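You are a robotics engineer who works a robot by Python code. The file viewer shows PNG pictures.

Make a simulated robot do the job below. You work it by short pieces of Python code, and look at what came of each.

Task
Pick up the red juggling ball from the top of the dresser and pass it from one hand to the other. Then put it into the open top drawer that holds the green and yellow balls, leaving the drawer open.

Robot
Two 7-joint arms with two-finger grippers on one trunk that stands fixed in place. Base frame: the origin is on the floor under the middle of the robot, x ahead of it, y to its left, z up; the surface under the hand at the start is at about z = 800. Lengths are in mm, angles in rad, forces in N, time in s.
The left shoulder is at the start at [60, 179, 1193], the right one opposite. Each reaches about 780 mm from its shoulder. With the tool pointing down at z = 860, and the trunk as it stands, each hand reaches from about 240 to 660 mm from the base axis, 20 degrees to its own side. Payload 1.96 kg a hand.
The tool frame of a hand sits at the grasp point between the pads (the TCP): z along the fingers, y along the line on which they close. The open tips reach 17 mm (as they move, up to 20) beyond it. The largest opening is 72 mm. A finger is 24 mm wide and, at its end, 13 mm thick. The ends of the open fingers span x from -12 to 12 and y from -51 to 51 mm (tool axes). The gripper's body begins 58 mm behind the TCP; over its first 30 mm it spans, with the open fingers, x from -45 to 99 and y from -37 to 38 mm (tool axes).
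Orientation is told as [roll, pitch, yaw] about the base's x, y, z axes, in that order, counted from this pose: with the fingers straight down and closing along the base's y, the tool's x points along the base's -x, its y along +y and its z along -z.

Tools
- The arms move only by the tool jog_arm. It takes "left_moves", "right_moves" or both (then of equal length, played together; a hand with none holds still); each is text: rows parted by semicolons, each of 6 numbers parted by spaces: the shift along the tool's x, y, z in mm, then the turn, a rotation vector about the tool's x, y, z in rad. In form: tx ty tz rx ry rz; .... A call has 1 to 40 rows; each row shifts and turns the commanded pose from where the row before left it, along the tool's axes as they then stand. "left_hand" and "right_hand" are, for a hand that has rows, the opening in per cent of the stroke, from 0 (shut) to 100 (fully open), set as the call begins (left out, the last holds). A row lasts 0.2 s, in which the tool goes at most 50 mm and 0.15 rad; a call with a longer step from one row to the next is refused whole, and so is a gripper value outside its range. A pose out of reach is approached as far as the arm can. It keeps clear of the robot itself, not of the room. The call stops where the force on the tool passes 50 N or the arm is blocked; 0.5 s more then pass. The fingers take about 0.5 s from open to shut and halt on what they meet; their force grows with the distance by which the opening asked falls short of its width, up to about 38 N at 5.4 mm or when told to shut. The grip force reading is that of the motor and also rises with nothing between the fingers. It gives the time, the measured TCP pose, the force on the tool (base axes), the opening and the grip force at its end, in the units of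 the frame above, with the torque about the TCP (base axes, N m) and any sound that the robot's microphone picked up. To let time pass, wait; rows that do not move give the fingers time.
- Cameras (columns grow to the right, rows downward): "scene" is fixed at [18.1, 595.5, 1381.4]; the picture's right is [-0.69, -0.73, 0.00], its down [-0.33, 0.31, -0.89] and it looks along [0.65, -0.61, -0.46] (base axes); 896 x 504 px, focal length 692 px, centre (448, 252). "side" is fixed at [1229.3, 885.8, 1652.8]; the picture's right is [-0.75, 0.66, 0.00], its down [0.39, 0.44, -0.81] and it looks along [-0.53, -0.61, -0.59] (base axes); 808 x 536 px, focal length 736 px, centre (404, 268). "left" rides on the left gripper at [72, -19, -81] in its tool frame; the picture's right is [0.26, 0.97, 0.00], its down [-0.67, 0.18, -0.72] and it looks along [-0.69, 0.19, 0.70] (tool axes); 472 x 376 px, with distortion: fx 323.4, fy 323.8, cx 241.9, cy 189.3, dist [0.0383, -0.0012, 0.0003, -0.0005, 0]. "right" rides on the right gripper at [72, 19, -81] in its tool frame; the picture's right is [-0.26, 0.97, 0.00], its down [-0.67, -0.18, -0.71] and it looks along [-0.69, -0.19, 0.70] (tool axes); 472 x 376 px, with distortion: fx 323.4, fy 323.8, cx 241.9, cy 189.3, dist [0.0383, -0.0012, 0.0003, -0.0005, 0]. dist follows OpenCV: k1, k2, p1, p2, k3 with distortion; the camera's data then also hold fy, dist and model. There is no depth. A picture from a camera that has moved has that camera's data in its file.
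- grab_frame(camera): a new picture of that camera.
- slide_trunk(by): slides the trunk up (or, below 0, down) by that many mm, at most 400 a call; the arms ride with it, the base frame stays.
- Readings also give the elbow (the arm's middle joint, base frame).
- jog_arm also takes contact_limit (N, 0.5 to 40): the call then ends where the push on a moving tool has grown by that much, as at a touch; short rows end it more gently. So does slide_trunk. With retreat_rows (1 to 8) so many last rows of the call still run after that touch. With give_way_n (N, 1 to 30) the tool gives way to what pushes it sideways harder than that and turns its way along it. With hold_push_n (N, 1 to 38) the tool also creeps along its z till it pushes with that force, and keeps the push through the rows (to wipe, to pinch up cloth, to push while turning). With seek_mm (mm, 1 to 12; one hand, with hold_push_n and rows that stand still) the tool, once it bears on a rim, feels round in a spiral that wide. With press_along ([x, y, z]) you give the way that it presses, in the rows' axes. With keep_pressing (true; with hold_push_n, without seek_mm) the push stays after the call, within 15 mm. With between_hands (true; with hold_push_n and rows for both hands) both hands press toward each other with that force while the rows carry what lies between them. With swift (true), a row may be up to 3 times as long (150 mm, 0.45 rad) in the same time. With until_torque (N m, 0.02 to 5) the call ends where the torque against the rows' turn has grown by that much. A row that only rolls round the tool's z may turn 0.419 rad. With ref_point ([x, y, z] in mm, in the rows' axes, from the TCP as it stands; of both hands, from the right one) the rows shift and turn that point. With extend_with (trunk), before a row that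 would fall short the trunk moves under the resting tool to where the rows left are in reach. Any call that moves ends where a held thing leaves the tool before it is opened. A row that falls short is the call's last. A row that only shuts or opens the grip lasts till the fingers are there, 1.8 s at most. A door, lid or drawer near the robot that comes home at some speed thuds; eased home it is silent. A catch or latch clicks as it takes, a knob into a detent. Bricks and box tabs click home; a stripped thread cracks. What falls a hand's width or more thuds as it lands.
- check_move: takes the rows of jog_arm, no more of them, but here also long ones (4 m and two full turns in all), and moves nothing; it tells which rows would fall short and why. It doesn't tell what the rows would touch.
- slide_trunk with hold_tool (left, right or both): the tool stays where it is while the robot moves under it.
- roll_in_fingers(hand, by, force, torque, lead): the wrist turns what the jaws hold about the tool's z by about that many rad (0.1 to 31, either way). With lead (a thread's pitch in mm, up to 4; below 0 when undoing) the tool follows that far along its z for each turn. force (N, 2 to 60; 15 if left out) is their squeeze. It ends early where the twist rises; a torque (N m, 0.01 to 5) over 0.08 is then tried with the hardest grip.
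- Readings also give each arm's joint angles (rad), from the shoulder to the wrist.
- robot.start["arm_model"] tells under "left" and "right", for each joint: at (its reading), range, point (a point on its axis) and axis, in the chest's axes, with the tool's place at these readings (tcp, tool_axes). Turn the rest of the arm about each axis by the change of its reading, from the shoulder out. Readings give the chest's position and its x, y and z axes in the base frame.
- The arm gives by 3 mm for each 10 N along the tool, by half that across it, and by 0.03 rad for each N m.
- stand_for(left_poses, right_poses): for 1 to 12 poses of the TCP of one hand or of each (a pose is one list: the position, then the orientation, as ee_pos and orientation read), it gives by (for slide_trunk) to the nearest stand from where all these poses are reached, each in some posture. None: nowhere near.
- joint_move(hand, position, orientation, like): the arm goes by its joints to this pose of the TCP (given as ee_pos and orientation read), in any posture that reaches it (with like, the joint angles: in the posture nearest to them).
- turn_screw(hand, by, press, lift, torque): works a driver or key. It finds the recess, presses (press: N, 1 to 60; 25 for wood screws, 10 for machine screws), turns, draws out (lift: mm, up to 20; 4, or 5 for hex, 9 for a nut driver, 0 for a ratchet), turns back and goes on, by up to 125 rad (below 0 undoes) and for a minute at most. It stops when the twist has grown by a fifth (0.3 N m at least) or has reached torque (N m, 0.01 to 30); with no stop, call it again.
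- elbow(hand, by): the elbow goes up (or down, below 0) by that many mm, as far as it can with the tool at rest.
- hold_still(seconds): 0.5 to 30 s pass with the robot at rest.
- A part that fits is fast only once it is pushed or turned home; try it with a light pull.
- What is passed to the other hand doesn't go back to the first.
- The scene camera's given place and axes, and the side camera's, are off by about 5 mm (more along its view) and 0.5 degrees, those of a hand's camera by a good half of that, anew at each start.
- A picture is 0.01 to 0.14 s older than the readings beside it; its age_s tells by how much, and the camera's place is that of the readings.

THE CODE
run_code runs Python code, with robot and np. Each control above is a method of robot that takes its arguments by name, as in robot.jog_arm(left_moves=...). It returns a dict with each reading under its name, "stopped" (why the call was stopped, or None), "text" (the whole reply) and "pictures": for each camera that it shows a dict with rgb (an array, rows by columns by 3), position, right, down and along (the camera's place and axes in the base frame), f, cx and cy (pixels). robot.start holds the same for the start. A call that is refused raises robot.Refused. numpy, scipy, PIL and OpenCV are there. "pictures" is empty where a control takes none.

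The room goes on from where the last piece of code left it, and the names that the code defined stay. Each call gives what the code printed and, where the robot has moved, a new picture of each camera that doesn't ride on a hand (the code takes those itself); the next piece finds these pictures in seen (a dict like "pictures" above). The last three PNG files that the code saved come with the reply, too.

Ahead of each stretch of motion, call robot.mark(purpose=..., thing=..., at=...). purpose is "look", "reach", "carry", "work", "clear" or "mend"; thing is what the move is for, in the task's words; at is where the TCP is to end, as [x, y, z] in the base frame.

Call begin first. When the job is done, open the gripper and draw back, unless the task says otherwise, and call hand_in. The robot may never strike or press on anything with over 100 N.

Request:
begin()

```text
The code runs in /workdir/runs/start0.
clock: 0.0
left_ee_pos: [366.5, 167.1, 1124.4]
left_orientation: [0.001, -0.001, 0.002]
left_wrist_force: [-0.7, -0.2, -0.6]
left_wrist_torque: [0.01, 0.01, 0.02]
left_gripper_width: 71.8
left_grasp_force: 0.2
left_joint angles: [-0.024, -0.024, 0.017, 2.203, 0.0, 0.96, 0.042]
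left_elbow: [88.2, 176.2, 1463.4]
right_ee_pos: [448.5, -155.5, 1064.8]
right_orientation: [-0.003, 0.0, 0.0]
right_wrist_force: [-0.7, -0.6, 0.2]
right_wrist_torque: [0.0, 0.0, 0.0]
right_gripper_width: 71.9
right_grasp_force: 0.1
right_joint angles: [-0.154, 0.372, -0.108, 1.915, 0.049, 0.857, 0.021]
right_elbow: [191.2, -165.5, 1434.3]
trunk travel left (down, up): [-738.0, 252.0]
chest position: [1.4, 0.3, 1192.9]
chest axes: [[1.0, 0.0004, -0.0015], [-0.0004, 1.0, 0.0], [0.0015, 0.0, 1.0]]
at 0 s; pictures: scene, side
```

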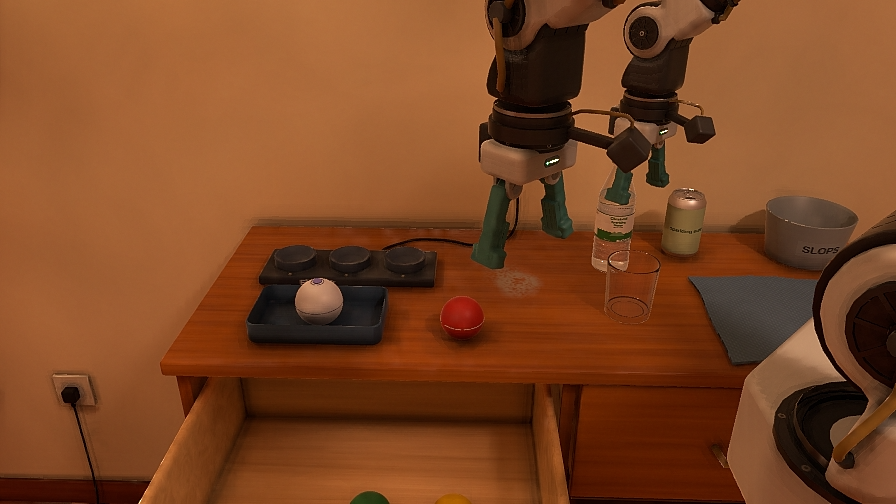

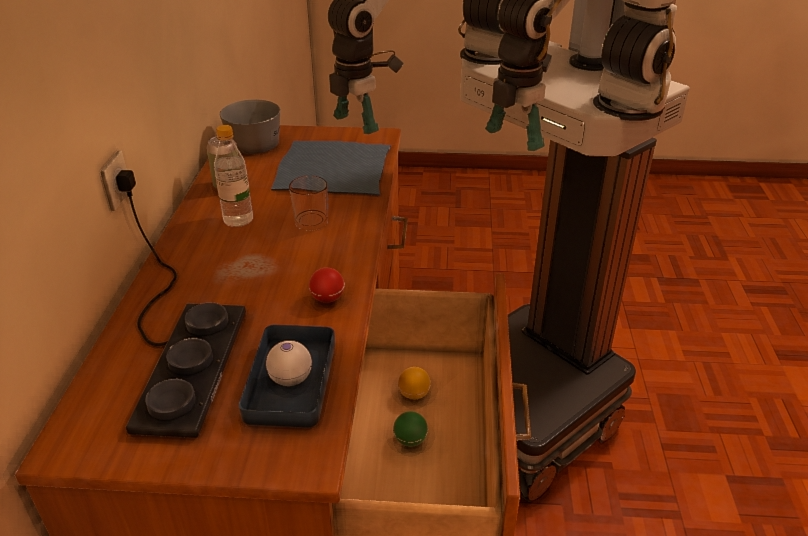

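```python
from PIL import Image
import json
print(robot.start.keys())
P=robot.start['pictures']
for k,v in P.items():
    print(k,{a:b for a,b in v.items() if a!='rgb'})
print(robot.start['arm_model'])
pics={}
for c in ['left','right']:
    r=robot.grab_frame(camera=c)
    pics[c]=r['pictures'][c]
    print(c,{a:b for a,b in pics[c].items() if a!='rgb'})
Image.fromarray(np.hstack([pics['left']['rgb'],pics['right']['rgb']])).resize((1888,752),Image.LANCZOS).save('hands.png')
Image.fromarray(P['scene']['rgb']).crop((130,180,730,504)).resize((1800,972),Image.LANCZOS).save('scene.png')
Image.fromarray(P['side']['rgb']).crop((200,200,600,536)).resize((1400,1176),Image.LANCZOS).save('side.png')
```

```text
dict_keys(['stopped', 'text', 'clock', 'left_ee_pos', 'left_orientation', 'left_wrist_force', 'left_wrist_torque', 'left_gripper_width', 'left_grasp_force', 'left_joint angles', 'left_elbow', 'right_ee_pos', 'right_orientation', 'right_wrist_force', 'right_wrist_torque', 'right_gripper_width', 'right_grasp_force', 'right_joint angles', 'right_elbow', 'trunk travel left (down, up)', 'chest position', 'chest axes', 'pictures', 'arm_model'])
scene {'position': array([  18.1,  595.5, 1381.4]), 'right': array([-0.6862, -0.7274,  0.    ]), 'down': array([-0.3322,  0.3133, -0.8897]), 'along': array([ 0.6472, -0.6105, -0.4566]), 'f': 692.4, 'cx': 448.0, 'cy': 252.0, 'age_s': 0.095}
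right {'position': array([ 378.8, -135.7, 1145.7]), 'right': array([ 0.2634,  0.9647, -0.0024]), 'down': array([ 0.6751, -0.1825,  0.7148]), 'along': array([ 0.6891, -0.1899, -0.6993]), 'f': 323.4, 'cx': 241.9, 'cy': 189.3, 'fy': 323.8, 'dist': array([ 0.0383, -0.0012,  0.0003, -0.0005,  0.    ]), 'model': 'radial', 'age_s': 0.028}
left {'position': array([ 294.5,  147.3, 1206. ]), 'right': array([-2.617e-01,  9.651e-01,  1.000e-04]), 'down': array([0.6733, 0.1825, 0.7165]), 'along': array([ 0.6915,  0.1875, -0.6976]), 'f': 323.4, 'cx': 241.9, 'cy': 189.3, 'fy': 323.8, 'dist': array([ 0.0383, -0.0012,  0.0003, -0.0005,  0.    ]), 'model': 'radial', 'age_s': 0.023}
side {'position': array([1229.3,  885.8, 1652.8]), 'right': array([-0.7541,  0.6567,  0.    ]), 'down': array([ 0.3871,  0.4446, -0.8078]), 'along': array([-0.5305, -0.6092, -0.5895]), 'f': 736.3, 'cx': 404.0, 'cy': 268.0, 'age_s': 0.087}
{'left': {'at': [-0.02426, -0.02374, 0.01798, 2.20261, 0.00035, 0.95993, 0.04241], 'range': [[-2.25147, 2.25147], [-0.31416, 2.70526], [-2.56563, 2.56563], [0.03491, 2.56563], [-2.86234, 2.86234], [-2.00713, 0.95993], [-3.00197, 3.00197]], 'point': [[58.4, 178.5, -99.5], [58.3, 178.5, 0.5], [56.2, 178.5, 81.4], [86.0, 177.2, 271.2], [187.9, 172.9, 242.5], [362.7, 165.6, 121.1], [363.0, 165.6, 51.1]], 'axis': [[-0.0015, 0.0, 1.0], [0.0242, 0.9997, 0.0001], [0.0252, -0.0005, -0.9997], [0.0421, 0.9991, 0.0005], [-0.8209, 0.0343, 0.57], [0.0419, 0.9991, 0.0002], [-0.0043, 0.0, 1.0]], 'slides': [False, False, False, False, False, False, False], 'tcp': [363.5, 165.6, -66.9], 'tool_axes': [[-1.0, -0.0005, -0.0043], [-0.0005, 1.0, 0.0], [0.0043, 0.0, -1.0]]}, 'right': {'at': [-0.15324, 0.3721, -0.10769, 1.91463, 0.04939, 0.85661, 0.02007], 'range': [[-2.25147, 2.25147], [-0.31416, 2.70526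], [-2.56563, 2.56563], [0.03491, 2.56563], [-2.86234, 2.86234], [-2.00713, 0.95993], [-3.00197, 3.00197]], 'point': [[58.4, -178.6, -99.5], [58.3, -178.6, 0.5], [87.3, -174.1, 75.9], [187.1, -162.4, 239.6], [285.5, -158.7, 200.3], [446.6, -155.7, 61.2], [446.8, -155.8, -8.8]], 'axis': [[0.0015, 0.0, -1.0], [-0.1526, 0.9883, -0.0002], [0.358, 0.0555, 0.9321], [-0.0528, 0.9978, -0.0391], [0.757, 0.0145, -0.6533], [-0.0206, 0.9998, -0.0017], [0.0023, -0.0017, -1.0]], 'slides': [False, False, False, False, False, False, False], 'tcp': [447.0, -156.0, -126.8], 'tool_axes': [[-1.0, -0.0004, -0.0023], [-0.0004, 1.0, -0.0017], [0.0023, -0.0017, -1.0]]}}
left {'position': array([ 294.5,  147.3, 1206. ]), 'right': array([-2.617e-01,  9.651e-01,  1.000e-04]), 'down': array([0.6733, 0.1825, 0.7165]), 'along': array([ 0.6915,  0.1875, -0.6976]), 'f': 323.4, 'cx': 241.9, 'cy': 189.3, 'fy': 323.8, 'dist': array([ 0.0383, -0.0012,  0.0003, -0.0005,  0.    ]), 'model': 'radial', 'age_s': 0.023}
right {'position': array([ 378.8, -135.7, 1145.7]), 'right': array([ 0.2634,  0.9647, -0.0024]), 'down': array([ 0.6751, -0.1825,  0.7148]), 'along': array([ 0.6891, -0.1899, -0.6993]), 'f': 323.4, 'cx': 241.9, 'cy': 189.3, 'fy': 323.8, 'dist': array([ 0.0383, -0.0012,  0.0003, -0.0005,  0.    ]), 'model': 'radial', 'age_s': 0.028}
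at 0 s; pictures: hands.png, scene.png, side.png
```

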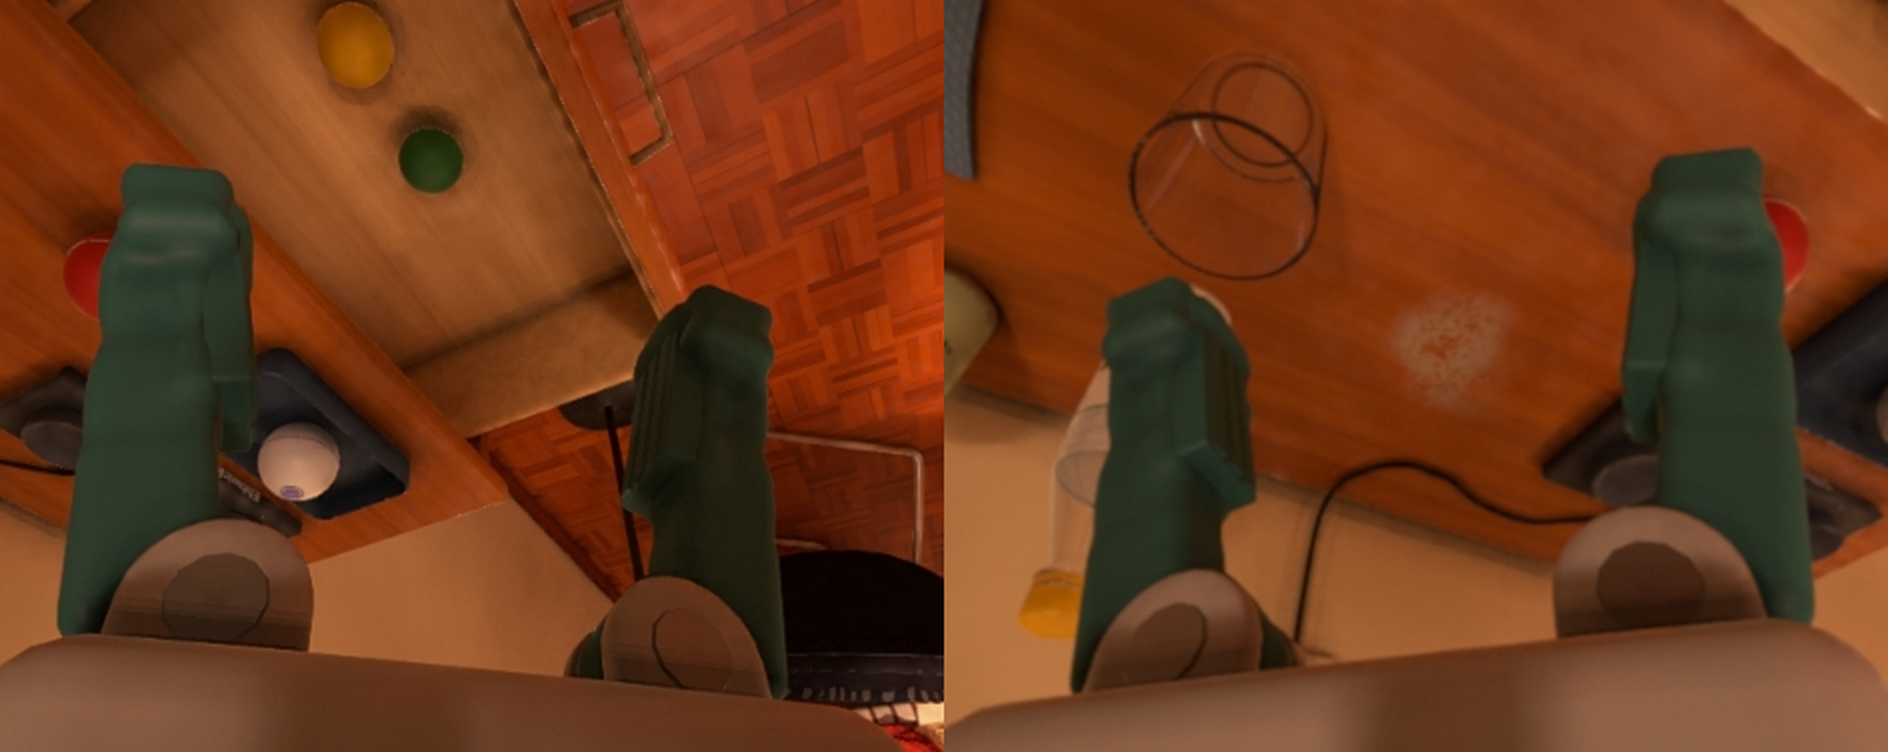

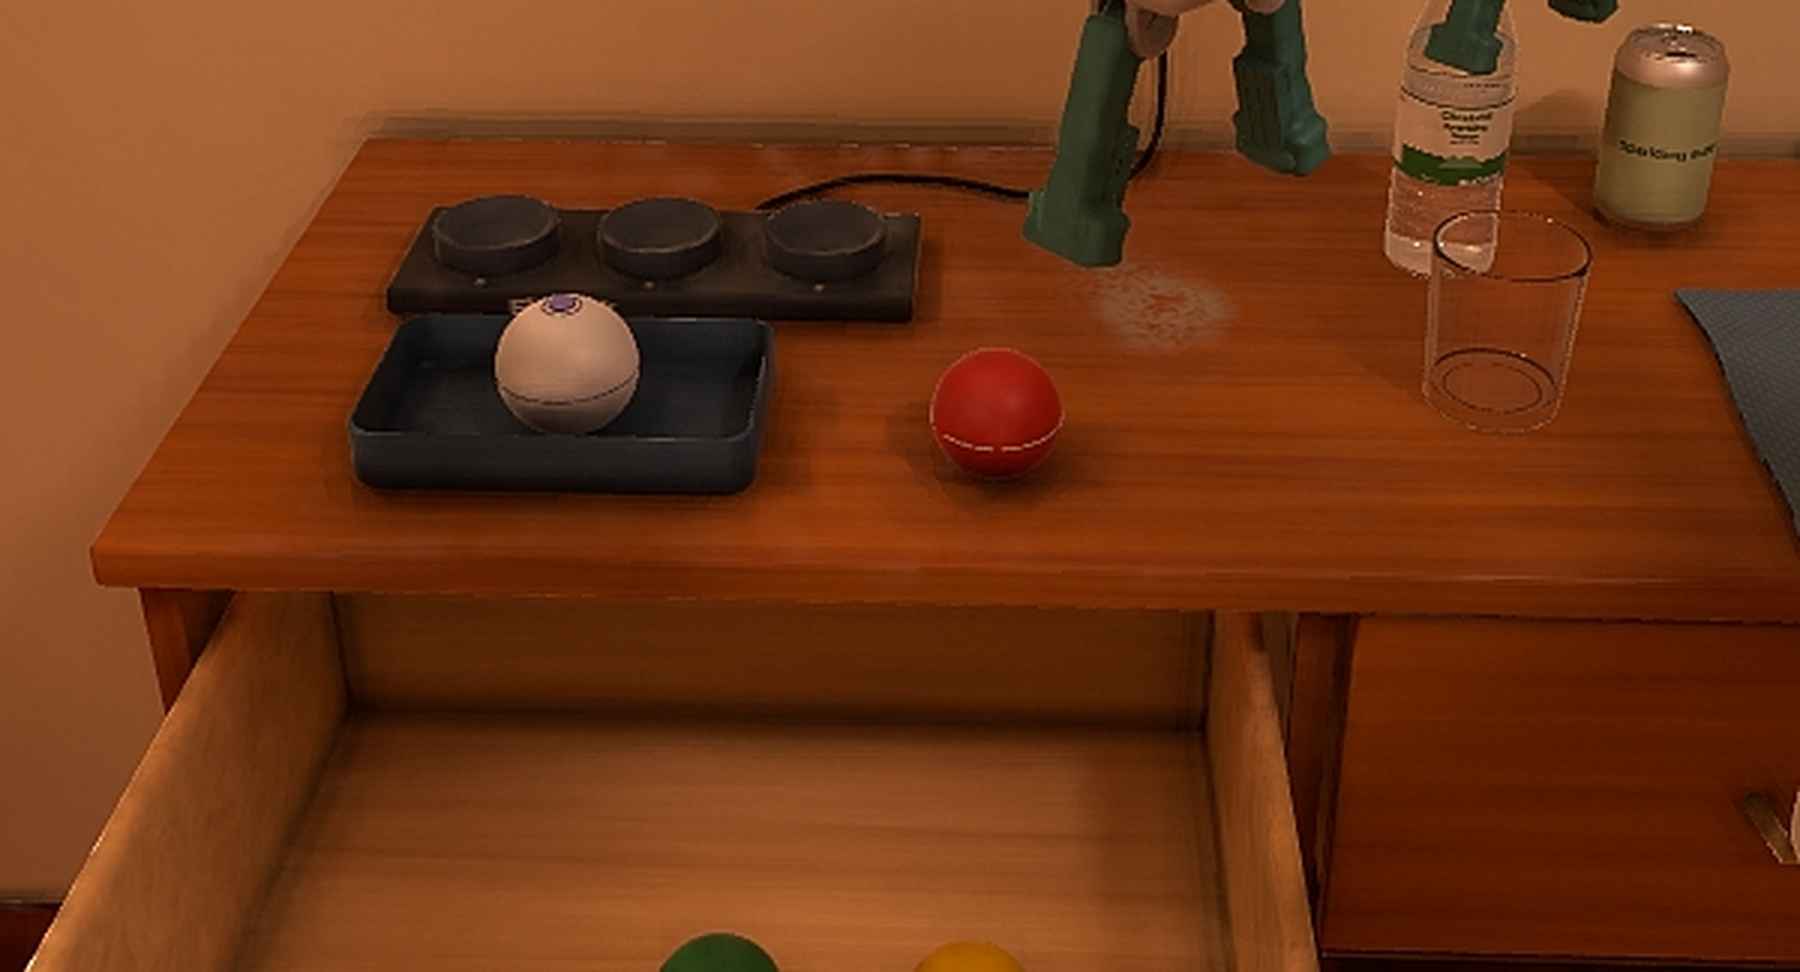

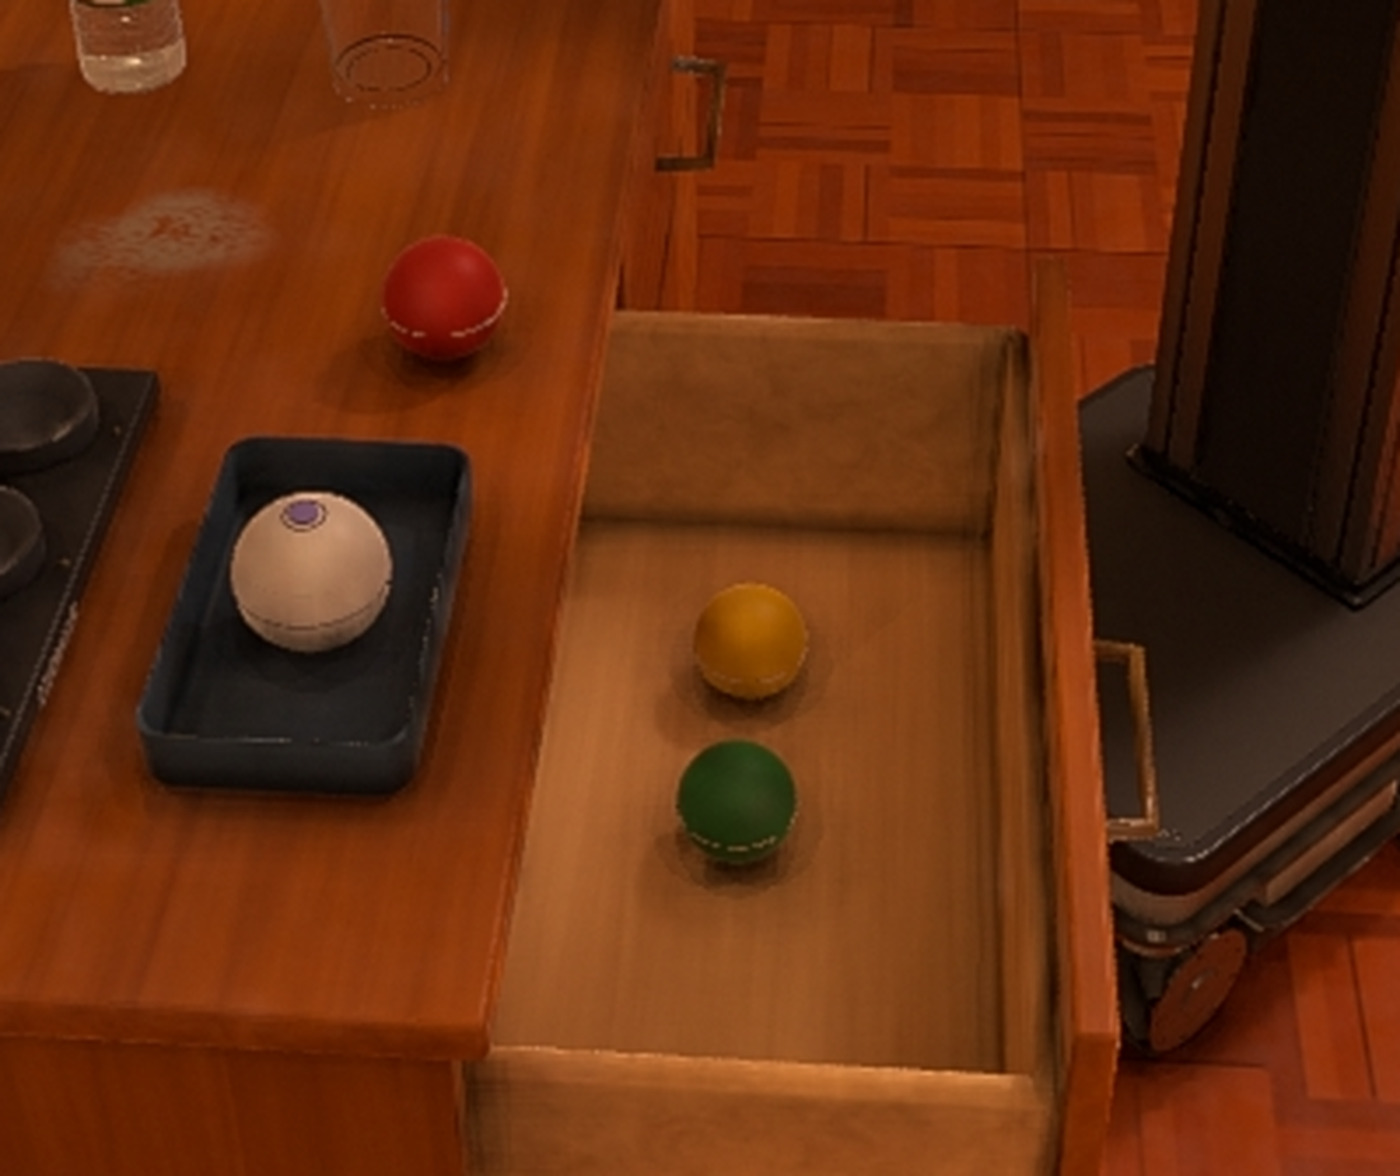

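```python
import cv2
from scipy.spatial.transform import Rotation as Rot
np.set_printoptions(precision=1,suppress=True,linewidth=160)
def ray(c,u,v):
    if 'dist' in c:
        K=np.array([[c['f'],0,c['cx']],[0,c['fy'],c['cy']],[0,0,1]])
        x,y=cv2.undistortPoints(np.array([[[u,v]]],float),K,np.array(c['dist']))[0,0]
    else:
        x=(u-c['cx'])/c['f']; y=(v-c['cy'])/c['f']
    d=np.array(c['right'])*x+np.array(c['down'])*y+np.array(c['along'])
    return np.array(c['position'],float),d/np.linalg.norm(d)
def tri(rs):
    A=np.zeros((3,3));b=np.zeros(3)
    for o,d in rs:
        M=np.eye(3)-np.outer(d,d);A+=M;b+=M@o
    p=np.linalg.solve(A,b)
    return p,np.array([np.linalg.norm(np.cross(p-o,d)) for o,d in rs])
def onz(r,z):
    o,d=r;return o+d*(z-o[2])/d[2]
def proj(c,p):
    q=np.array(p)-c['position'];x=q@c['right']/(q@c['along']);y=q@c['down']/(q@c['along'])
    if 'dist' in c:
        k=c['dist'];r2=x*x+y*y;s=1+k[0]*r2+k[1]*r2*r2
        x,y=x*s+2*k[2]*x*y+k[3]*(r2+2*x*x),y*s+k[2]*(r2+2*y*y)+2*k[3]*x*y
    return np.array([c['cx']+c['f']*x,c['cy']+c.get('fy',c['f'])*y])
S=P['scene'];D=P['side'];L=pics['left'];R=pics['right']
sc=lambda u,v:ray(S,130+u/3,180+v/3)
sd=lambda u,v:ray(D,200+u/3.5,200+v/3.5)
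lf=lambda u,v:ray(L,u/2,v/2)
rt=lambda u,v:ray(R,(u-944)/2,v/2)
red,e=tri([sc(996.5,414),sd(445,298.5)]);print('red',red,e)
print('diam',131/3/S['f']*np.linalg.norm(red-S['position']),124/3.5/D['f']*((red-D['position'])@D['along']))
print('white',tri([sc(567,364),sd(311,571),lf(299,462)]))
yel,e=tri([sd(750,641),lf(355,45),sc(968,1001)]);print('yellow',yel,e)
grn,e=tri([sd(737,801),lf(431,159),sc(719,994)]);print('green',grn,e)
print('diam',119/3.5/D['f']*((grn-D['position'])@D['along']))
print('dresser corner',tri([sc(92,546),sd(488,1030),lf(510,497)]))
print('glass',tri([sc(1496,385),sd(390,66),rt(1263,113)]))
print('glass top',tri([sc(1512,245),ray(D,309,186),rt(1225,195)]))
for nm,r in [('edge sc1',sc(92,546)),('edge sc2',sc(1790,590)),('edge sd1',sd(488,1030)),('edge sd2',sd(660,10))]:
    print(nm,onz(r,800))
for z in [620,640,660]:
  print(z)
  for nm,r in [('floor far-front',sd(990,540)),('floor far',sd(582,522)),('scene back-left',sc(352,710)),('scene back-right',sc(1205,730)),('L left',lf(400,372)),('L left2',lf(625,275))]:
    print('  ',nm,onz(r,z))
for z in [750,765,780]:
  print(z)
  for nm,r in [('top far-front',sd(1025,330)),('top far',sd(620,312)),('top near-front',sd(1030,1078)),('top near',sd(495,1048)),('front a',sd(1035,260)),('front b',sd(1075,1035)),('sc',sc(235,592)),('sc',sc(30,972)),('sc',sc(1245,615)),('sc',sc(1305,972))]:
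    print('  ',nm,onz(r,z))
print(proj(L,red)*2,proj(R,red)*2+[944,0])
```

```text
red [631.9 -13.5 830.3] [1.9 1.9]
diam 64.6623324157951 64.93935298247774
white (array([806.1, 115.4, 838.1]), array([5.6, 3.2, 7.4]))
yellow [524.3 100.5 598.3] [4.7 7.8 6.1]
green [609.1 185.1 598.2] [4.8 7.1 5.1]
diam 63.61055448139536
dresser corner (array([877.6, 340.2, 794.8]), array([2.5, 3.2, 4.3]))
glass (array([ 499.8, -257.1,  803.1]), array([4. , 2. , 2.9]))
glass top (array([ 500.1, -257.3,  885.7]), array([5.1, 2.7, 5. ]))
edge sc1 [873.  343.8 800. ]
edge sc2 [ 311.5 -202.8  800. ]
edge sd1 [877.7 346.1 800. ]
edge sd2 [ 325.6 -204.5  800. ]
620
   floor far-front [375. 151. 620.]
   floor far [545.5 -18.1 620. ]
   scene back-left [892.2 225.  620. ]
   scene back-right [ 560.5 -103.   620. ]
   L left [891.8 197.8 620. ]
   L left2 [674.9 413.3 620. ]
640
   floor far-front [391.6 165.2 640. ]
   floor far [558.8  -0.6 640. ]
   scene back-left [869.2 234.7 640. ]
   scene back-right [546.2 -84.7 640. ]
   L left [871.4 196.  640. ]
   L left2 [661.9 404.2 640. ]
660
   floor far-front [408.1 179.4 660. ]
   floor far [572.   16.9 660. ]
   scene back-left [846.3 244.4 660. ]
   scene back-right [532.  -66.3 660. ]
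   L left [851.  194.3 660. ]
   L left2 [648.9 395.2 660. ]
750
   top far-front [342.1 135.2 750. ]
   top far [504.5 -28.3 750. ]
   top near-front [703.4 479.5 750. ]
   top near [860.3 323.5 750. ]
   front a [289.1  93.2 750. ]
   front b [673.8 477.4 750. ]
   sc [861.  286.8 750. ]
   sc [690.9 455.6 750. ]
   sc [508.4 -60.8 750. ]
   sc [350.1  94.4 750. ]
765
   top far-front [356.8 147.7 765. ]
   top far [516.6 -13.1 765. ]
   top near-front [712.1 486.3 765. ]
   top near [866.4 332.9 765. ]
   front a [304.7 106.4 765. ]
   front b [683.1 484.2 765. ]
   sc [841.  294.1 765. ]
   sc [674.9 458.9 765. ]
   sc [496.7 -45.2 765. ]
   sc [342.2 106.3 765. ]
780
   top far-front [371.5 160.2 780. ]
   top far [528.6   2.  780. ]
   top near-front [720.9 493.  780. ]
   top near [872.5 342.2 780. ]
   front a [320.3 119.5 780. ]
   front b [692.3 490.9 780. ]
   sc [821.  301.4 780. ]
   sc [658.9 462.3 780. ]
   sc [485.1 -29.6 780. ]
   sc [334.3 118.2 780. ]
[141.2 278.2] [1753.6  243.3]
at 0 s; pictures: none, as the robot has not moved
```

```python
R0=np.diag([-1.,1,-1])
def ori2R(o): return Rot.from_euler('xyz',o).as_matrix()@R0
def R2ori(Rm): return Rot.from_matrix(Rm@R0.T).as_euler('xyz')
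st=robot.start
def pose(r,h): return np.array(r[h+'_ee_pos'],float),ori2R(r[h+'_orientation'])
def draw(c,polys,scale=3,crop=None):
    im=cv2.resize(c['rgb'],None,fx=scale,fy=scale,interpolation=cv2.INTER_CUBIC)
    im=(255*(im/255.)**0.7).astype(np.uint8)
    for pl,col in polys:
        pts=np.array([proj(c,p)*scale for p in pl])
        cv2.polylines(im,[np.round(pts).astype(np.int32)],False,col,1,cv2.LINE_AA)
    if crop: im=im[crop[1]*scale:crop[3]*scale,crop[0]*scale:crop[2]*scale]
    return im
def padpolys(p,Rm,w=36):
    out=[]
    for s in (1,-1):
        out.append(([p+Rm@np.array(q) for q in [(12,s*w,17),(12,s*w,-17),(-12,s*w,-17),(-12,s*w,17),(12,s*w,17)]],(0,255,255)))
    return out
p,Rm=pose(st,'left')
Image.fromarray(draw(L,padpolys(p,Rm))).save('a.png')
p2,Rm2=pose(st,'right')
Image.fromarray(draw(S,padpolys(p,Rm)+padpolys(p2,Rm2),5,(450,60,730,290))).save('b.png')
Image.fromarray(draw(D,padpolys(p,Rm)+padpolys(p2,Rm2),5,(310,0,590,170))).save('c.png')
```

```text
at 0 s; pictures: a.png, b.png, c.png
```

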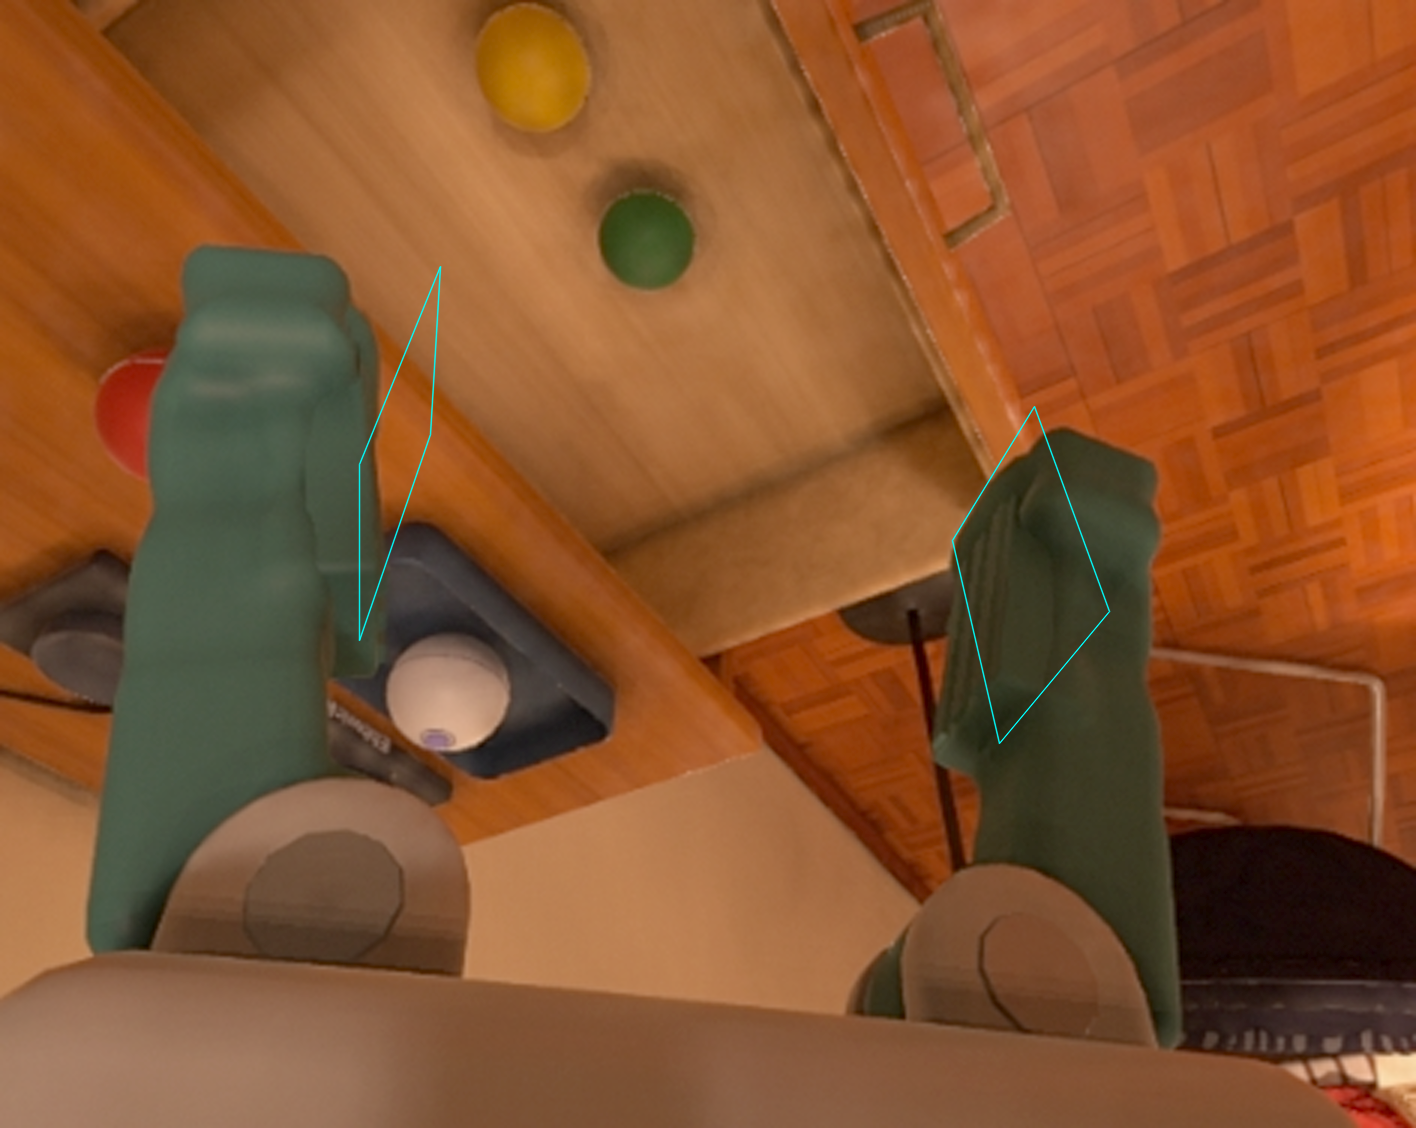

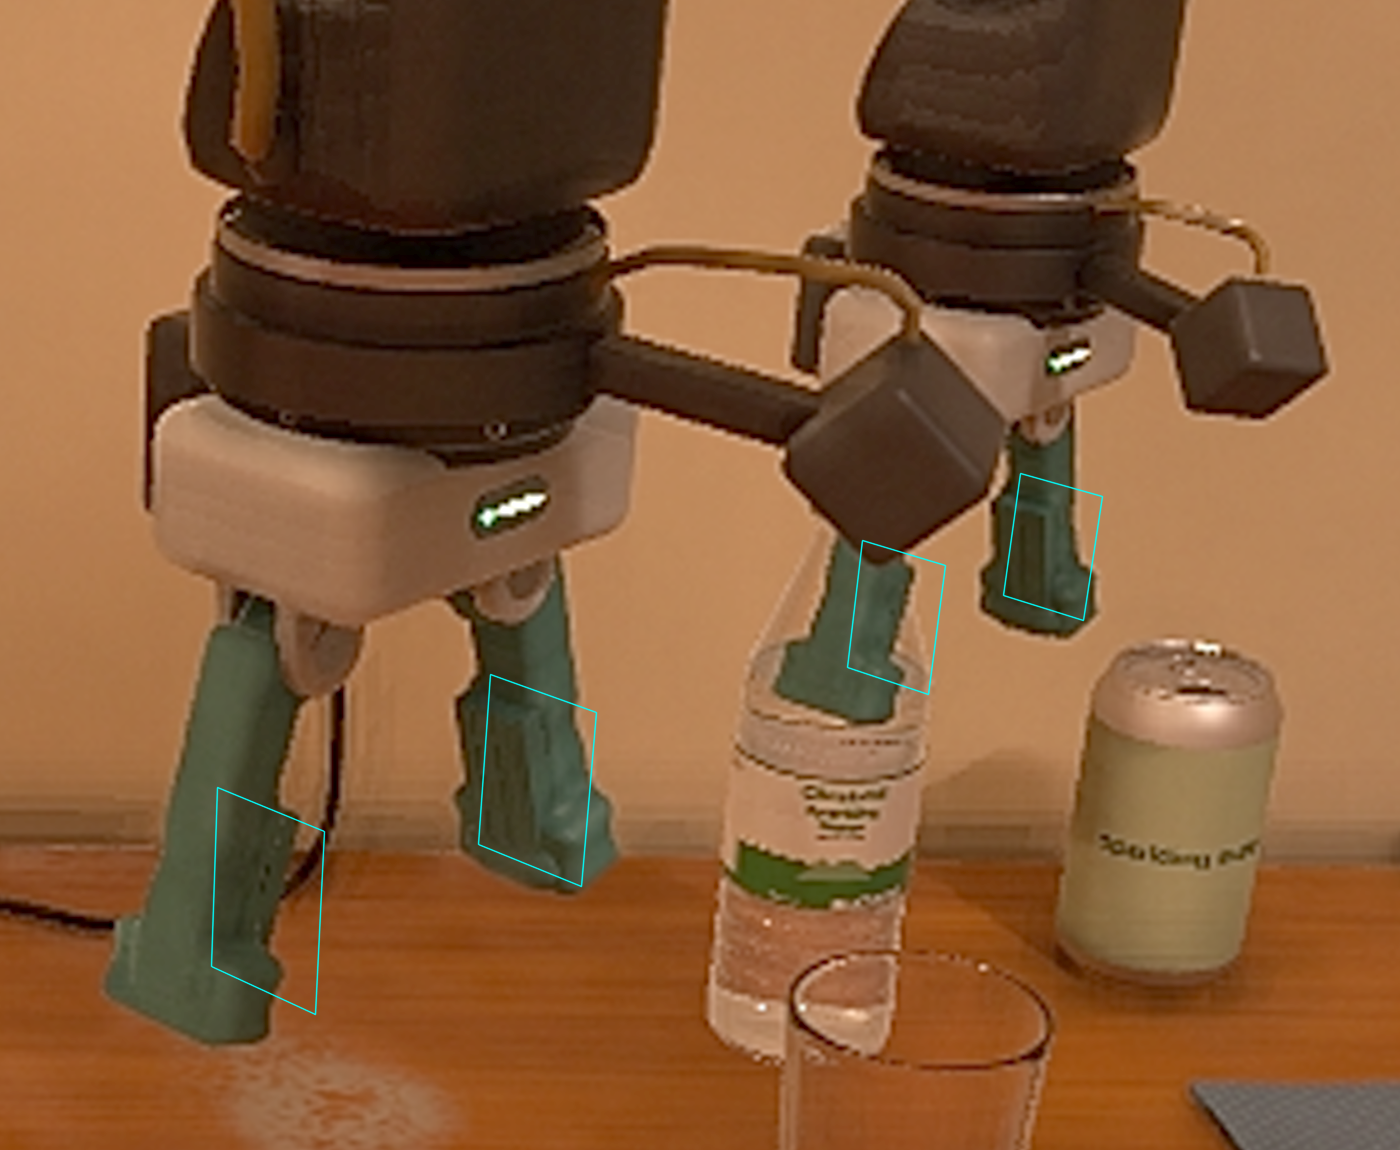

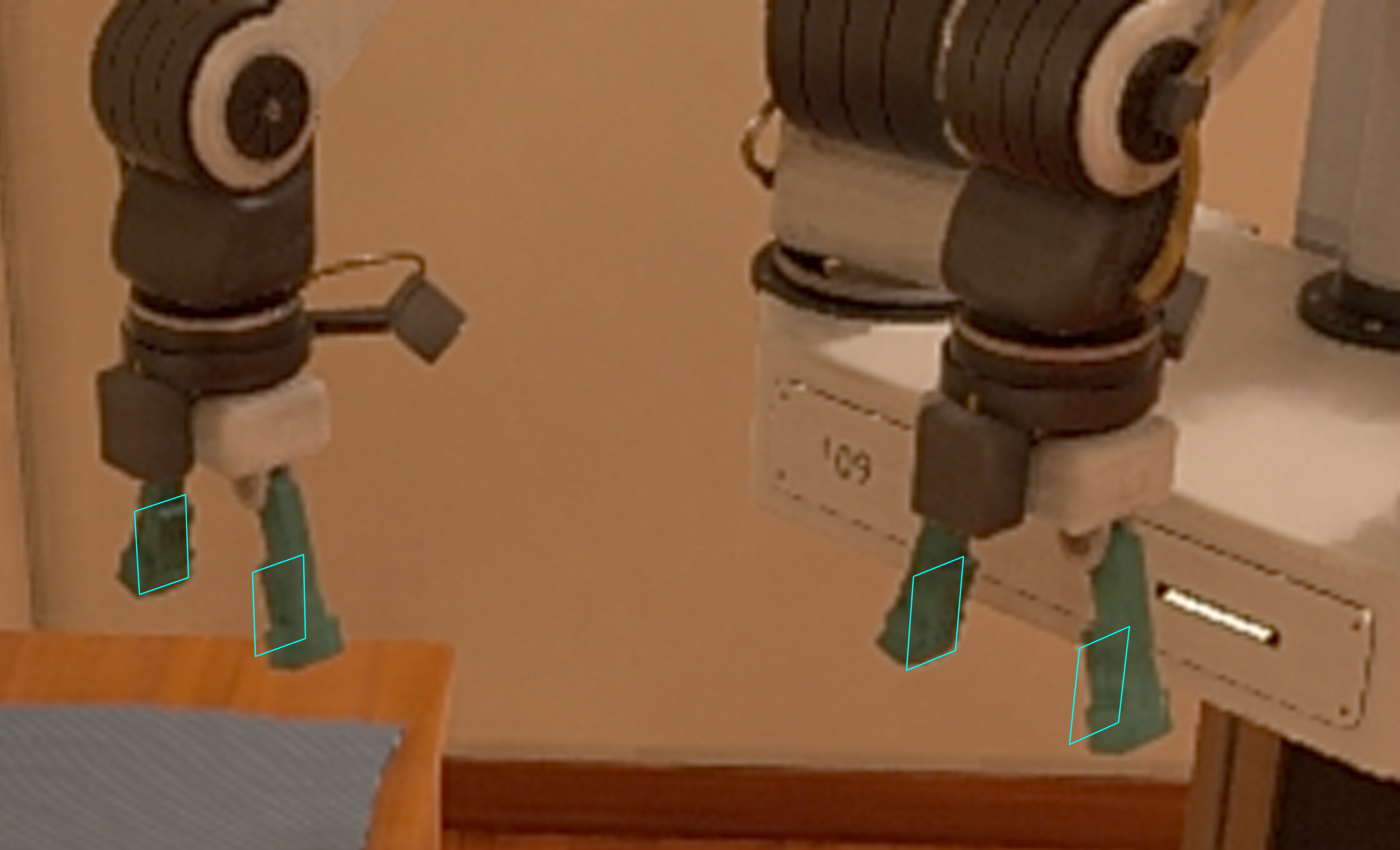

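```python
from scipy.optimize import least_squares
AM=st['arm_model']
def fk(h,q,chest=np.array([1.4,0.3,1192.9])):
    m=AM[h];T=np.eye(4);pts=[]
    for i in range(7):
        a=np.array(m['axis'][i]);a=a/np.linalg.norm(a);p=np.array(m['point'][i])
        Rr=Rot.from_rotvec(a*(q[i]-m['at'][i])).as_matrix()
        Ti=np.eye(4);Ti[:3,:3]=Rr;Ti[:3,3]=p-Rr@p
        pts.append(T[:3,:3]@p+T[:3,3]+chest)
        T=T@Ti
    return T[:3,:3]@np.array(m['tcp'])+T[:3,3]+chest, T[:3,:3]@np.array(m['tool_axes']).T, np.array(pts)
def ik(h,p,Rm,q0,dz=0):
    rg=np.array(AM[h]['range']);ch=np.array([1.4,0.3,1192.9+dz])
    q0=np.clip(q0,rg[:,0]+1e-3,rg[:,1]-1e-3)
    def f(q):
        a,b,_=fk(h,q,ch)
        return np.r_[(a-p)/10,Rot.from_matrix(b@Rm.T).as_rotvec()*30,0.3*(q-q0)]
    s=least_squares(f,q0,bounds=(rg[:,0],rg[:,1]),max_nfev=60)
    return s.x,np.linalg.norm(s.fun[:3])*10,np.linalg.norm(s.fun[3:6])/30
def frame(z,x):
    z=np.array(z,float);z/=np.linalg.norm(z);x=np.array(x,float);x=x-z*(x@z);x/=np.linalg.norm(x)
    return np.c_[x,np.cross(z,x),z]
def yawtilt(yaw,tilt):
    return Rot.from_euler('z',yaw,degrees=True).as_matrix()@Rot.from_euler('y',-tilt,degrees=True).as_matrix()@R0
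def interp(p0,Ra,p1,Rb,n):
    rv=Rot.from_matrix(Rb@Ra.T).as_rotvec()
    return [(p0+(p1-p0)*s,Rot.from_rotvec(rv*s).as_matrix()@Ra) for s in np.arange(1,n+1)/n]
def follow(h,q,poses,dz):
    worst=0;wr=0
    for p,Rm in poses:
        q,e,er=ik(h,p,Rm,q,dz);worst=max(worst,e);wr=max(wr,er)
    return q,worst,wr
np.set_printoptions(precision=2,suppress=True,linewidth=160)
dz=-100
qR=np.array(st['right_joint angles']);qL=np.array(st['left_joint angles'])
pR,RR=pose(st,'right');pL,RL=pose(st,'left')
pR=pR+[0,0,dz];pL=pL+[0,0,dz]
Rg=yawtilt(16,18)
qg,e,er=follow('right',qR,interp(pR,RR,red,Rg,8),dz);print('grasp',qg,e,er)
Rp=yawtilt(44.5,0);pp=np.array([514,195,603.])
ang=lambda A,B:np.degrees(Rot.from_matrix(A@B.T).magnitude())
for H in [np.array([470,20,1000.]),np.array([520,20,980.])]:
 for nm,zr,xr,zl,xl in [
  ('V roll/camtop',(0,.92,-.38),(-1,0,0),(0,-.92,-.38),(0,0,1)),
  ('V camdown/roll',(0,.92,-.38),(0,0,-1),(0,-.92,-.38),(-1,0,0)),
  ('fw roll/camtop',(.25,.92,-.28),(-1,0,-.0),(.25,-.92,-.28),(0.7,0,1)),
  ('fw2 camdown/roll',(.3,.92,-.25),(-.3,0,-1),(.3,-.92,-.25),(-1,0,.5)),
  ('diag',(.1,.92,-.38),(-1,0,-1),(.1,-.92,-.38),(-1,0,1)),
  ]:
    A=frame(zr,xr);B=frame(zl,xl)
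    q1,e1,r1=follow('right',qg,interp(red,Rg,H,A,10),dz)
    q2,e2,r2=follow('left',qL,interp(pL,RL,H,B,10),dz)
    q3,e3,r3=follow('left',q2,interp(H,B,pp+[0,0,230],Rp,10)+interp(pp+[0,0,230],Rp,pp,Rp,4),dz)
    print(H,nm,'y.y %.2f'%(A[:,1]@B[:,1]),'turns %.0f %.0f %.0f'%(ang(Rg,A),ang(RL,B),ang(B,Rp)))
    print('   R',q1,'%.1f %.3f'%(e1,r1));print('   L',q2,'%.1f %.3f'%(e2,r2));print('   P',q3,'%.1f %.3f'%(e3,r3))
```

```text
grasp [-0.29  1.18 -0.02  1.01  0.02  0.63 -0.01] 0.02121043210980192 3.894033581434581e-05
[ 470.   20. 1000.] V roll/camtop y.y 0.00 turns 69 108 80
   R [ 0.64  0.86  0.88  1.83  0.8   0.83 -0.59] 0.0 0.000
   L [0.96 1.18 1.23 1.83 0.17 0.76 1.39] 25.5 0.102
   P [ 0.25  1.66  0.36  0.99 -0.68  0.59  1.08] 0.2 0.001
[ 470.   20. 1000.] V camdown/roll y.y 0.00 turns 87 68 79
   R [ 0.9   1.34  1.35  1.83 -0.13  0.67 -1.5 ] 0.0 0.000
   L [ 0.66  0.79  0.76  1.83  0.85  0.96 -0.65] 0.2 0.001
   P [-0.04  1.63 -0.12  0.99  0.24  0.53  0.62] 0.0 0.000
[ 470.   20. 1000.] fw roll/camtop y.y 0.40 turns 74 147 114
   R [ 0.94  1.15  1.21  2.04  0.75  0.39 -0.7 ] 0.0 0.000
   L [1.09 1.26 1.28 2.04 0.33 0.42 1.84] 33.7 0.135
   P [ 0.19  1.64  0.25  0.99 -0.49  0.56  0.99] 3.0 0.014
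[ 470.   20. 1000.] fw2 camdown/roll y.y 0.19 turns 72 85 76
   R [ 1.05  1.49  1.39  2.07 -0.26  0.24 -1.09] 0.0 0.000
   L [ 0.54  0.64  0.55  2.08  1.5   0.96 -0.65] 0.1 0.000
   P [-0.1   1.64 -0.22  0.99  0.43  0.55  0.52] 0.0 0.000
[ 470.   20. 1000.] diag y.y 0.07 turns 63 81 68
   R [ 0.88  1.12  1.21  1.92  0.35  0.54 -1.02] 0.0 0.000
   L [0.97 1.09 1.19 1.92 0.36 0.64 0.43] 4.3 0.016
   P [ 0.17  1.64  0.22  0.99 -0.43  0.55  0.97] 0.0 0.000
[520.  20. 980.] V roll/camtop y.y 0.00 turns 69 108 80
   R [ 0.51  1.    0.79  1.57  0.72  0.9  -0.51] 0.0 0.000
   L [0.79 1.26 1.15 1.57 0.15 0.85 1.37] 25.7 0.108
   P [ 0.18  1.64  0.24  0.99 -0.46  0.55  0.98] 5.3 0.026
[520.  20. 980.] V camdown/roll y.y 0.00 turns 87 68 79
   R [ 0.75  1.39  1.28  1.57 -0.08  0.77 -1.58] 0.0 0.000
   L [ 0.6   1.01  0.8   1.57  0.66  0.96 -0.51] 0.1 0.000
   P [-0.01  1.63 -0.08  0.99  0.16  0.53  0.66] 0.0 0.000
[520.  20. 980.] fw roll/camtop y.y 0.40 turns 74 147 114
   R [ 0.78  1.18  1.09  1.8   0.73  0.5  -0.68] 0.0 0.000
   L [0.94 1.31 1.21 1.8  0.32 0.51 1.84] 34.1 0.142
   P [ 0.17  1.64  0.23  0.99 -0.44  0.55  0.97] 6.7 0.032
[520.  20. 980.] fw2 camdown/roll y.y 0.19 turns 72 85 76
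   R [ 0.93  1.55  1.36  1.84 -0.2   0.34 -1.2 ] 0.0 0.000
   L [ 0.43  0.8   0.47  1.84  1.44  0.96 -0.57] 0.0 0.000
   P [-0.12  1.65 -0.26  0.99  0.5   0.56  0.48] 0.0 0.000
[520.  20. 980.] diag y.y 0.07 turns 63 81 68
   R [ 0.72  1.18  1.1   1.67  0.35  0.65 -1.04] 0.0 0.000
   L [0.81 1.17 1.09 1.67 0.35 0.73 0.43] 3.7 0.014
   P [ 0.16  1.64  0.2   0.99 -0.39  0.55  0.94] 0.0 0.000
at 0 s; pictures: none, as the robot has not moved
```

```python
def rows(p0,Ra,poses):
    out=[]
    for p,Rm in poses:
        t=Ra.T@(p-p0);r=Rot.from_matrix(Ra.T@Rm).as_rotvec()
        out.append(' '.join('%.2f'%v for v in t)+' '+' '.join('%.5f'%v for v in r))
        p0,Ra=p,Rm
    return '; '.join(out)
# pass frame search: approach axes 138 deg apart, closing axes crossed
def passframes(x):
    # x: heading, lean of bisector, tilt of the line, roll of right
    G=Rot.from_euler('zyx',[x[0],x[1],x[2]]).as_matrix()
    a=np.radians(69)
    zr=np.array([0,np.sin(a),-np.cos(a)]);zl=zr*[1,-1,1]
    A=frame(zr,(-1,0,0))@Rot.from_rotvec([0,0,x[3]]).as_matrix()
    yl=np.cross(zl,A[:,1]);yl/=np.linalg.norm(yl)
    B=np.c_[np.cross(yl,zl),yl,zl]
    B2=np.c_[-B[:,0],-B[:,1],zl]
    A,B,B2=G@A,G@B,G@B2
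    if ang(B2,Rp)<ang(B,Rp):B=B2
    return A,B
for x in [(0,-.25,0,-.6),(0,-.25,0,-.8),(0,-.25,0,-1.0),(0,-.4,0,-.8),(0,-.4,0,-1.0),(0,-.4,0,-1.2),(0,-.6,0,-1.2)]:
    A,B=passframes(x)
    print(x,'turns %.0f %.0f %.0f'%(ang(Rg,A),ang(RL,B),ang(B,Rp)),A[:,2],A[:,0],B[:,2],B[:,0])
A,B=passframes((0,-.4,0,-1.0))
H=np.array([490,30,985.]);up=np.array([0,0,110.])
pR,RR=pose(st,'right');pL,RL=pose(st,'left')
pre=red-70*Rg[:,2]
rr=[(pre+up,Rg),(red+up,Rg),(pre+up,Rg)]+interp(pre+up,Rg,H+up,A,4)+[(H+up,A)]*2
ll=[(pL,RL)]*3+interp(pL,RL,H+up-75*B[:,2],B,4)+[(H+up-35*B[:,2],B),(H+up,B)]
r=robot.check_move(right_moves=rows(pR,RR,rr),left_moves=rows(pL,RL,ll));print(r['text'])
ll2=interp(pL,RL,H+up-75*B[:,2],B,4)+[(H+up,B)]+interp(H+up,B,pp+up+[0,0,240],Rp,4)+[(pp+up+[0,0,120],Rp),(pp+up,Rp)]
r=robot.check_move(left_moves=rows(pL,RL,ll2));print(r['text'])
```

```text
(0, -0.25, 0, -0.6) turns 66 78 70 [ 0.09  0.93 -0.35] [-0.67 -0.2  -0.71] [ 0.09 -0.93 -0.35] [-0.83 -0.26  0.5 ]
(0, -0.25, 0, -0.8) turns 70 74 72 [ 0.09  0.93 -0.35] [-0.51 -0.26 -0.82] [ 0.09 -0.93 -0.35] [-0.92 -0.21  0.33]
(0, -0.25, 0, -1.0) turns 74 71 75 [ 0.09  0.93 -0.35] [-0.33 -0.3  -0.89] [ 0.09 -0.93 -0.35] [-0.97 -0.15  0.17]
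(0, -0.4, 0, -0.8) turns 72 73 74 [ 0.14  0.93 -0.33] [-0.38 -0.26 -0.89] [ 0.14 -0.93 -0.33] [-0.96 -0.21  0.19]
(0, -0.4, 0, -1.0) turns 78 71 78 [ 0.14  0.93 -0.33] [-0.19 -0.3  -0.93] [ 0.14 -0.93 -0.33] [-0.99 -0.15  0.02]
(0, -0.4, 0, -1.2) turns 84 71 82 [ 0.14  0.93 -0.33] [ 0.01 -0.33 -0.94] [ 0.14 -0.93 -0.33] [-0.99 -0.1  -0.14]
(0, -0.6, 0, -1.2) turns 90 73 88 [ 0.2   0.93 -0.3 ] [ 0.19 -0.33 -0.92] [ 0.2  -0.93 -0.3 ] [-0.94 -0.1  -0.33]
every row is in reach
every row is in reach
at 0 s; pictures: scene, side
```

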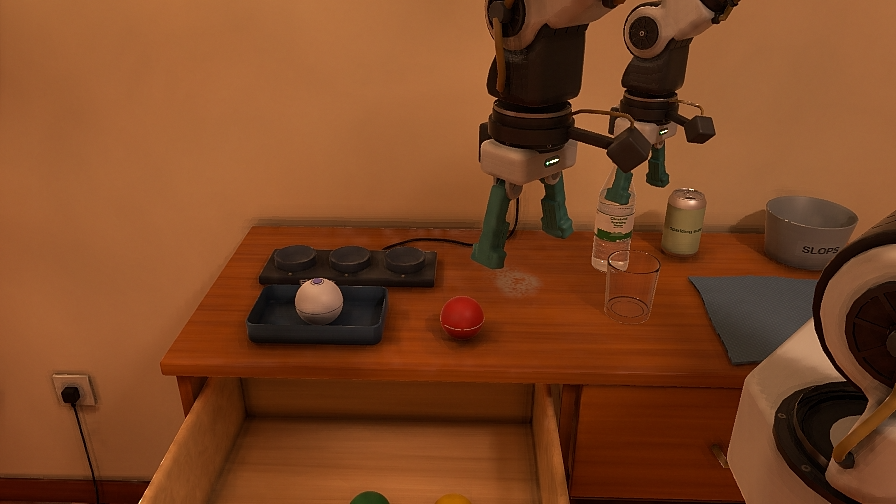

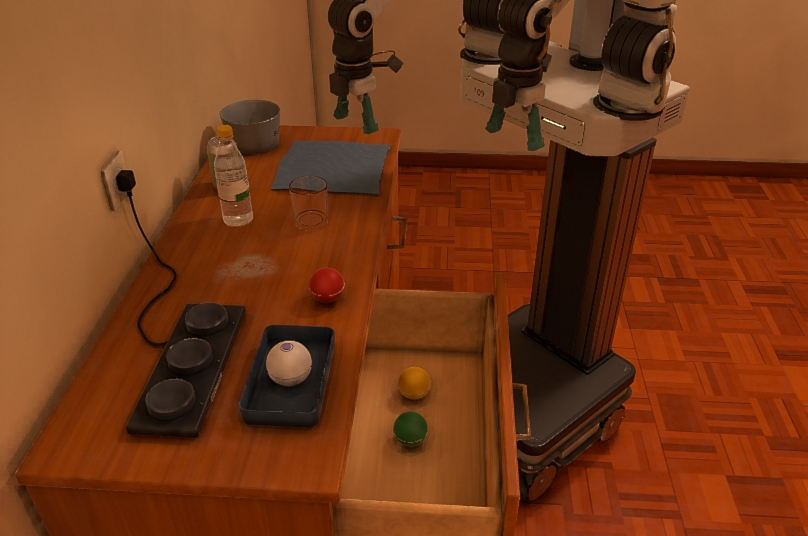

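```python
def path(p0,Ra,p1,Rb,via=None,step=40,rstep=0.12,nmin=3):
    # smooth (Bezier) path with eased ends
    ctrl=[np.array(p0,float)]+[np.array(v,float) for v in (via or [])]+[np.array(p1,float)]
    def bez(s):
        c=ctrl
        while len(c)>1:c=[a+(b-a)*s for a,b in zip(c[:-1],c[1:])]
        return c[0]
    rv=Rot.from_matrix(Rb@Ra.T).as_rotvec()
    for n in range(nmin,41):
        t=np.arange(n+1)/n;s=0.45*t+0.55*(3*t*t-2*t**3)
        ps=[bez(x) for x in s]
        if max(np.linalg.norm(a-b) for a,b in zip(ps[:-1],ps[1:]))<=step and np.max(np.diff(s))*np.linalg.norm(rv)<=rstep:break
    return [(ps[i],Rot.from_rotvec(rv*s[i]).as_matrix()@Ra) for i in range(1,n+1)]
pre=red-62*Rg[:,2]
robot.mark(purpose='reach',thing='red juggling ball',at=[float(v) for v in pre])
r=robot.slide_trunk(by=-110);print(r['text'])
p,Rm=pose(r,'right')
if r['stopped'] is None:
    ps=path(p,Rm,pre,Rg,via=[pre-55*Rg[:,2]])
    r=robot.jog_arm(right_moves=rows(p,Rm,ps),right_hand=100);print(r['text'])
g=robot.grab_frame(camera='right');C1=g['pictures']['right'];r1=r
Image.fromarray(draw(C1,[],3)).save('a.png')
```

```text
clock: 1.9
left_ee_pos: [366.5, 165.7, 1014.4]
left_orientation: [0.001, 0.0, 0.002]
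left_wrist_force: [0.3, -0.3, -0.2]
left_wrist_torque: [0.01, 0.02, 0.01]
left_gripper_width: 71.8
left_grasp_force: 0.1
left_joint angles: [-0.082, -0.019, -0.038, 2.204, 0.0, 0.955, 0.045]
left_elbow: [93.3, 177.1, 1354.8]
right_ee_pos: [451.3, -155.3, 953.4]
right_orientation: [-0.003, 0.001, 0.002]
right_wrist_force: [-0.6, 0.1, -0.3]
right_wrist_torque: [-0.01, 0.01, 0.02]
right_gripper_width: 71.9
right_grasp_force: 0.0
right_joint angles: [-0.154, 0.377, -0.106, 1.915, 0.051, 0.852, 0.021]
right_elbow: [190.0, -161.8, 1323.4]
trunk travel left (down, up): [-628.0, 362.0]
chest position: [1.8, 0.6, 1085.0]
chest axes: [[1.0, 0.0, -0.0014], [0.0, 1.0, 0.0], [0.0014, 0.0, 1.0]]
clock: 4.4
left_ee_pos: [366.7, 166.4, 1015.1]
left_orientation: [0.001, 0.0, 0.002]
left_wrist_force: [0.2, 0.0, 0.0]
left_wrist_torque: [0.04, 0.02, 0.01]
left_gripper_width: 71.8
left_grasp_force: 0.0
left_joint angles: [-0.08, -0.021, -0.038, 2.208, -0.002, 0.953, 0.044]
left_elbow: [90.7, 176.9, 1352.8]
right_ee_pos: [612.3, -19.3, 890.1]
right_orientation: [0.007, -0.31, 0.276]
right_wrist_force: [0.4, 0.7, 0.0]
right_wrist_torque: [-0.02, 0.02, 0.01]
right_gripper_width: 71.9
right_grasp_force: 0.1
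right_joint angles: [-0.278, 0.932, 0.002, 1.237, 0.005, 0.66, -0.003]
right_elbow: [285.7, -113.5, 1217.1]
right joints allow a turn about the tool's z of: [3.491, -3.491]
trunk travel left (down, up): [-628.0, 362.0]
chest position: [2.3, 1.0, 1085.0]
chest axes: [[1.0, 0.0, -0.0019], [0.0, 1.0, -0.0004], [0.0019, 0.0004, 1.0]]
at 4 s; pictures: scene, side, a.png
```

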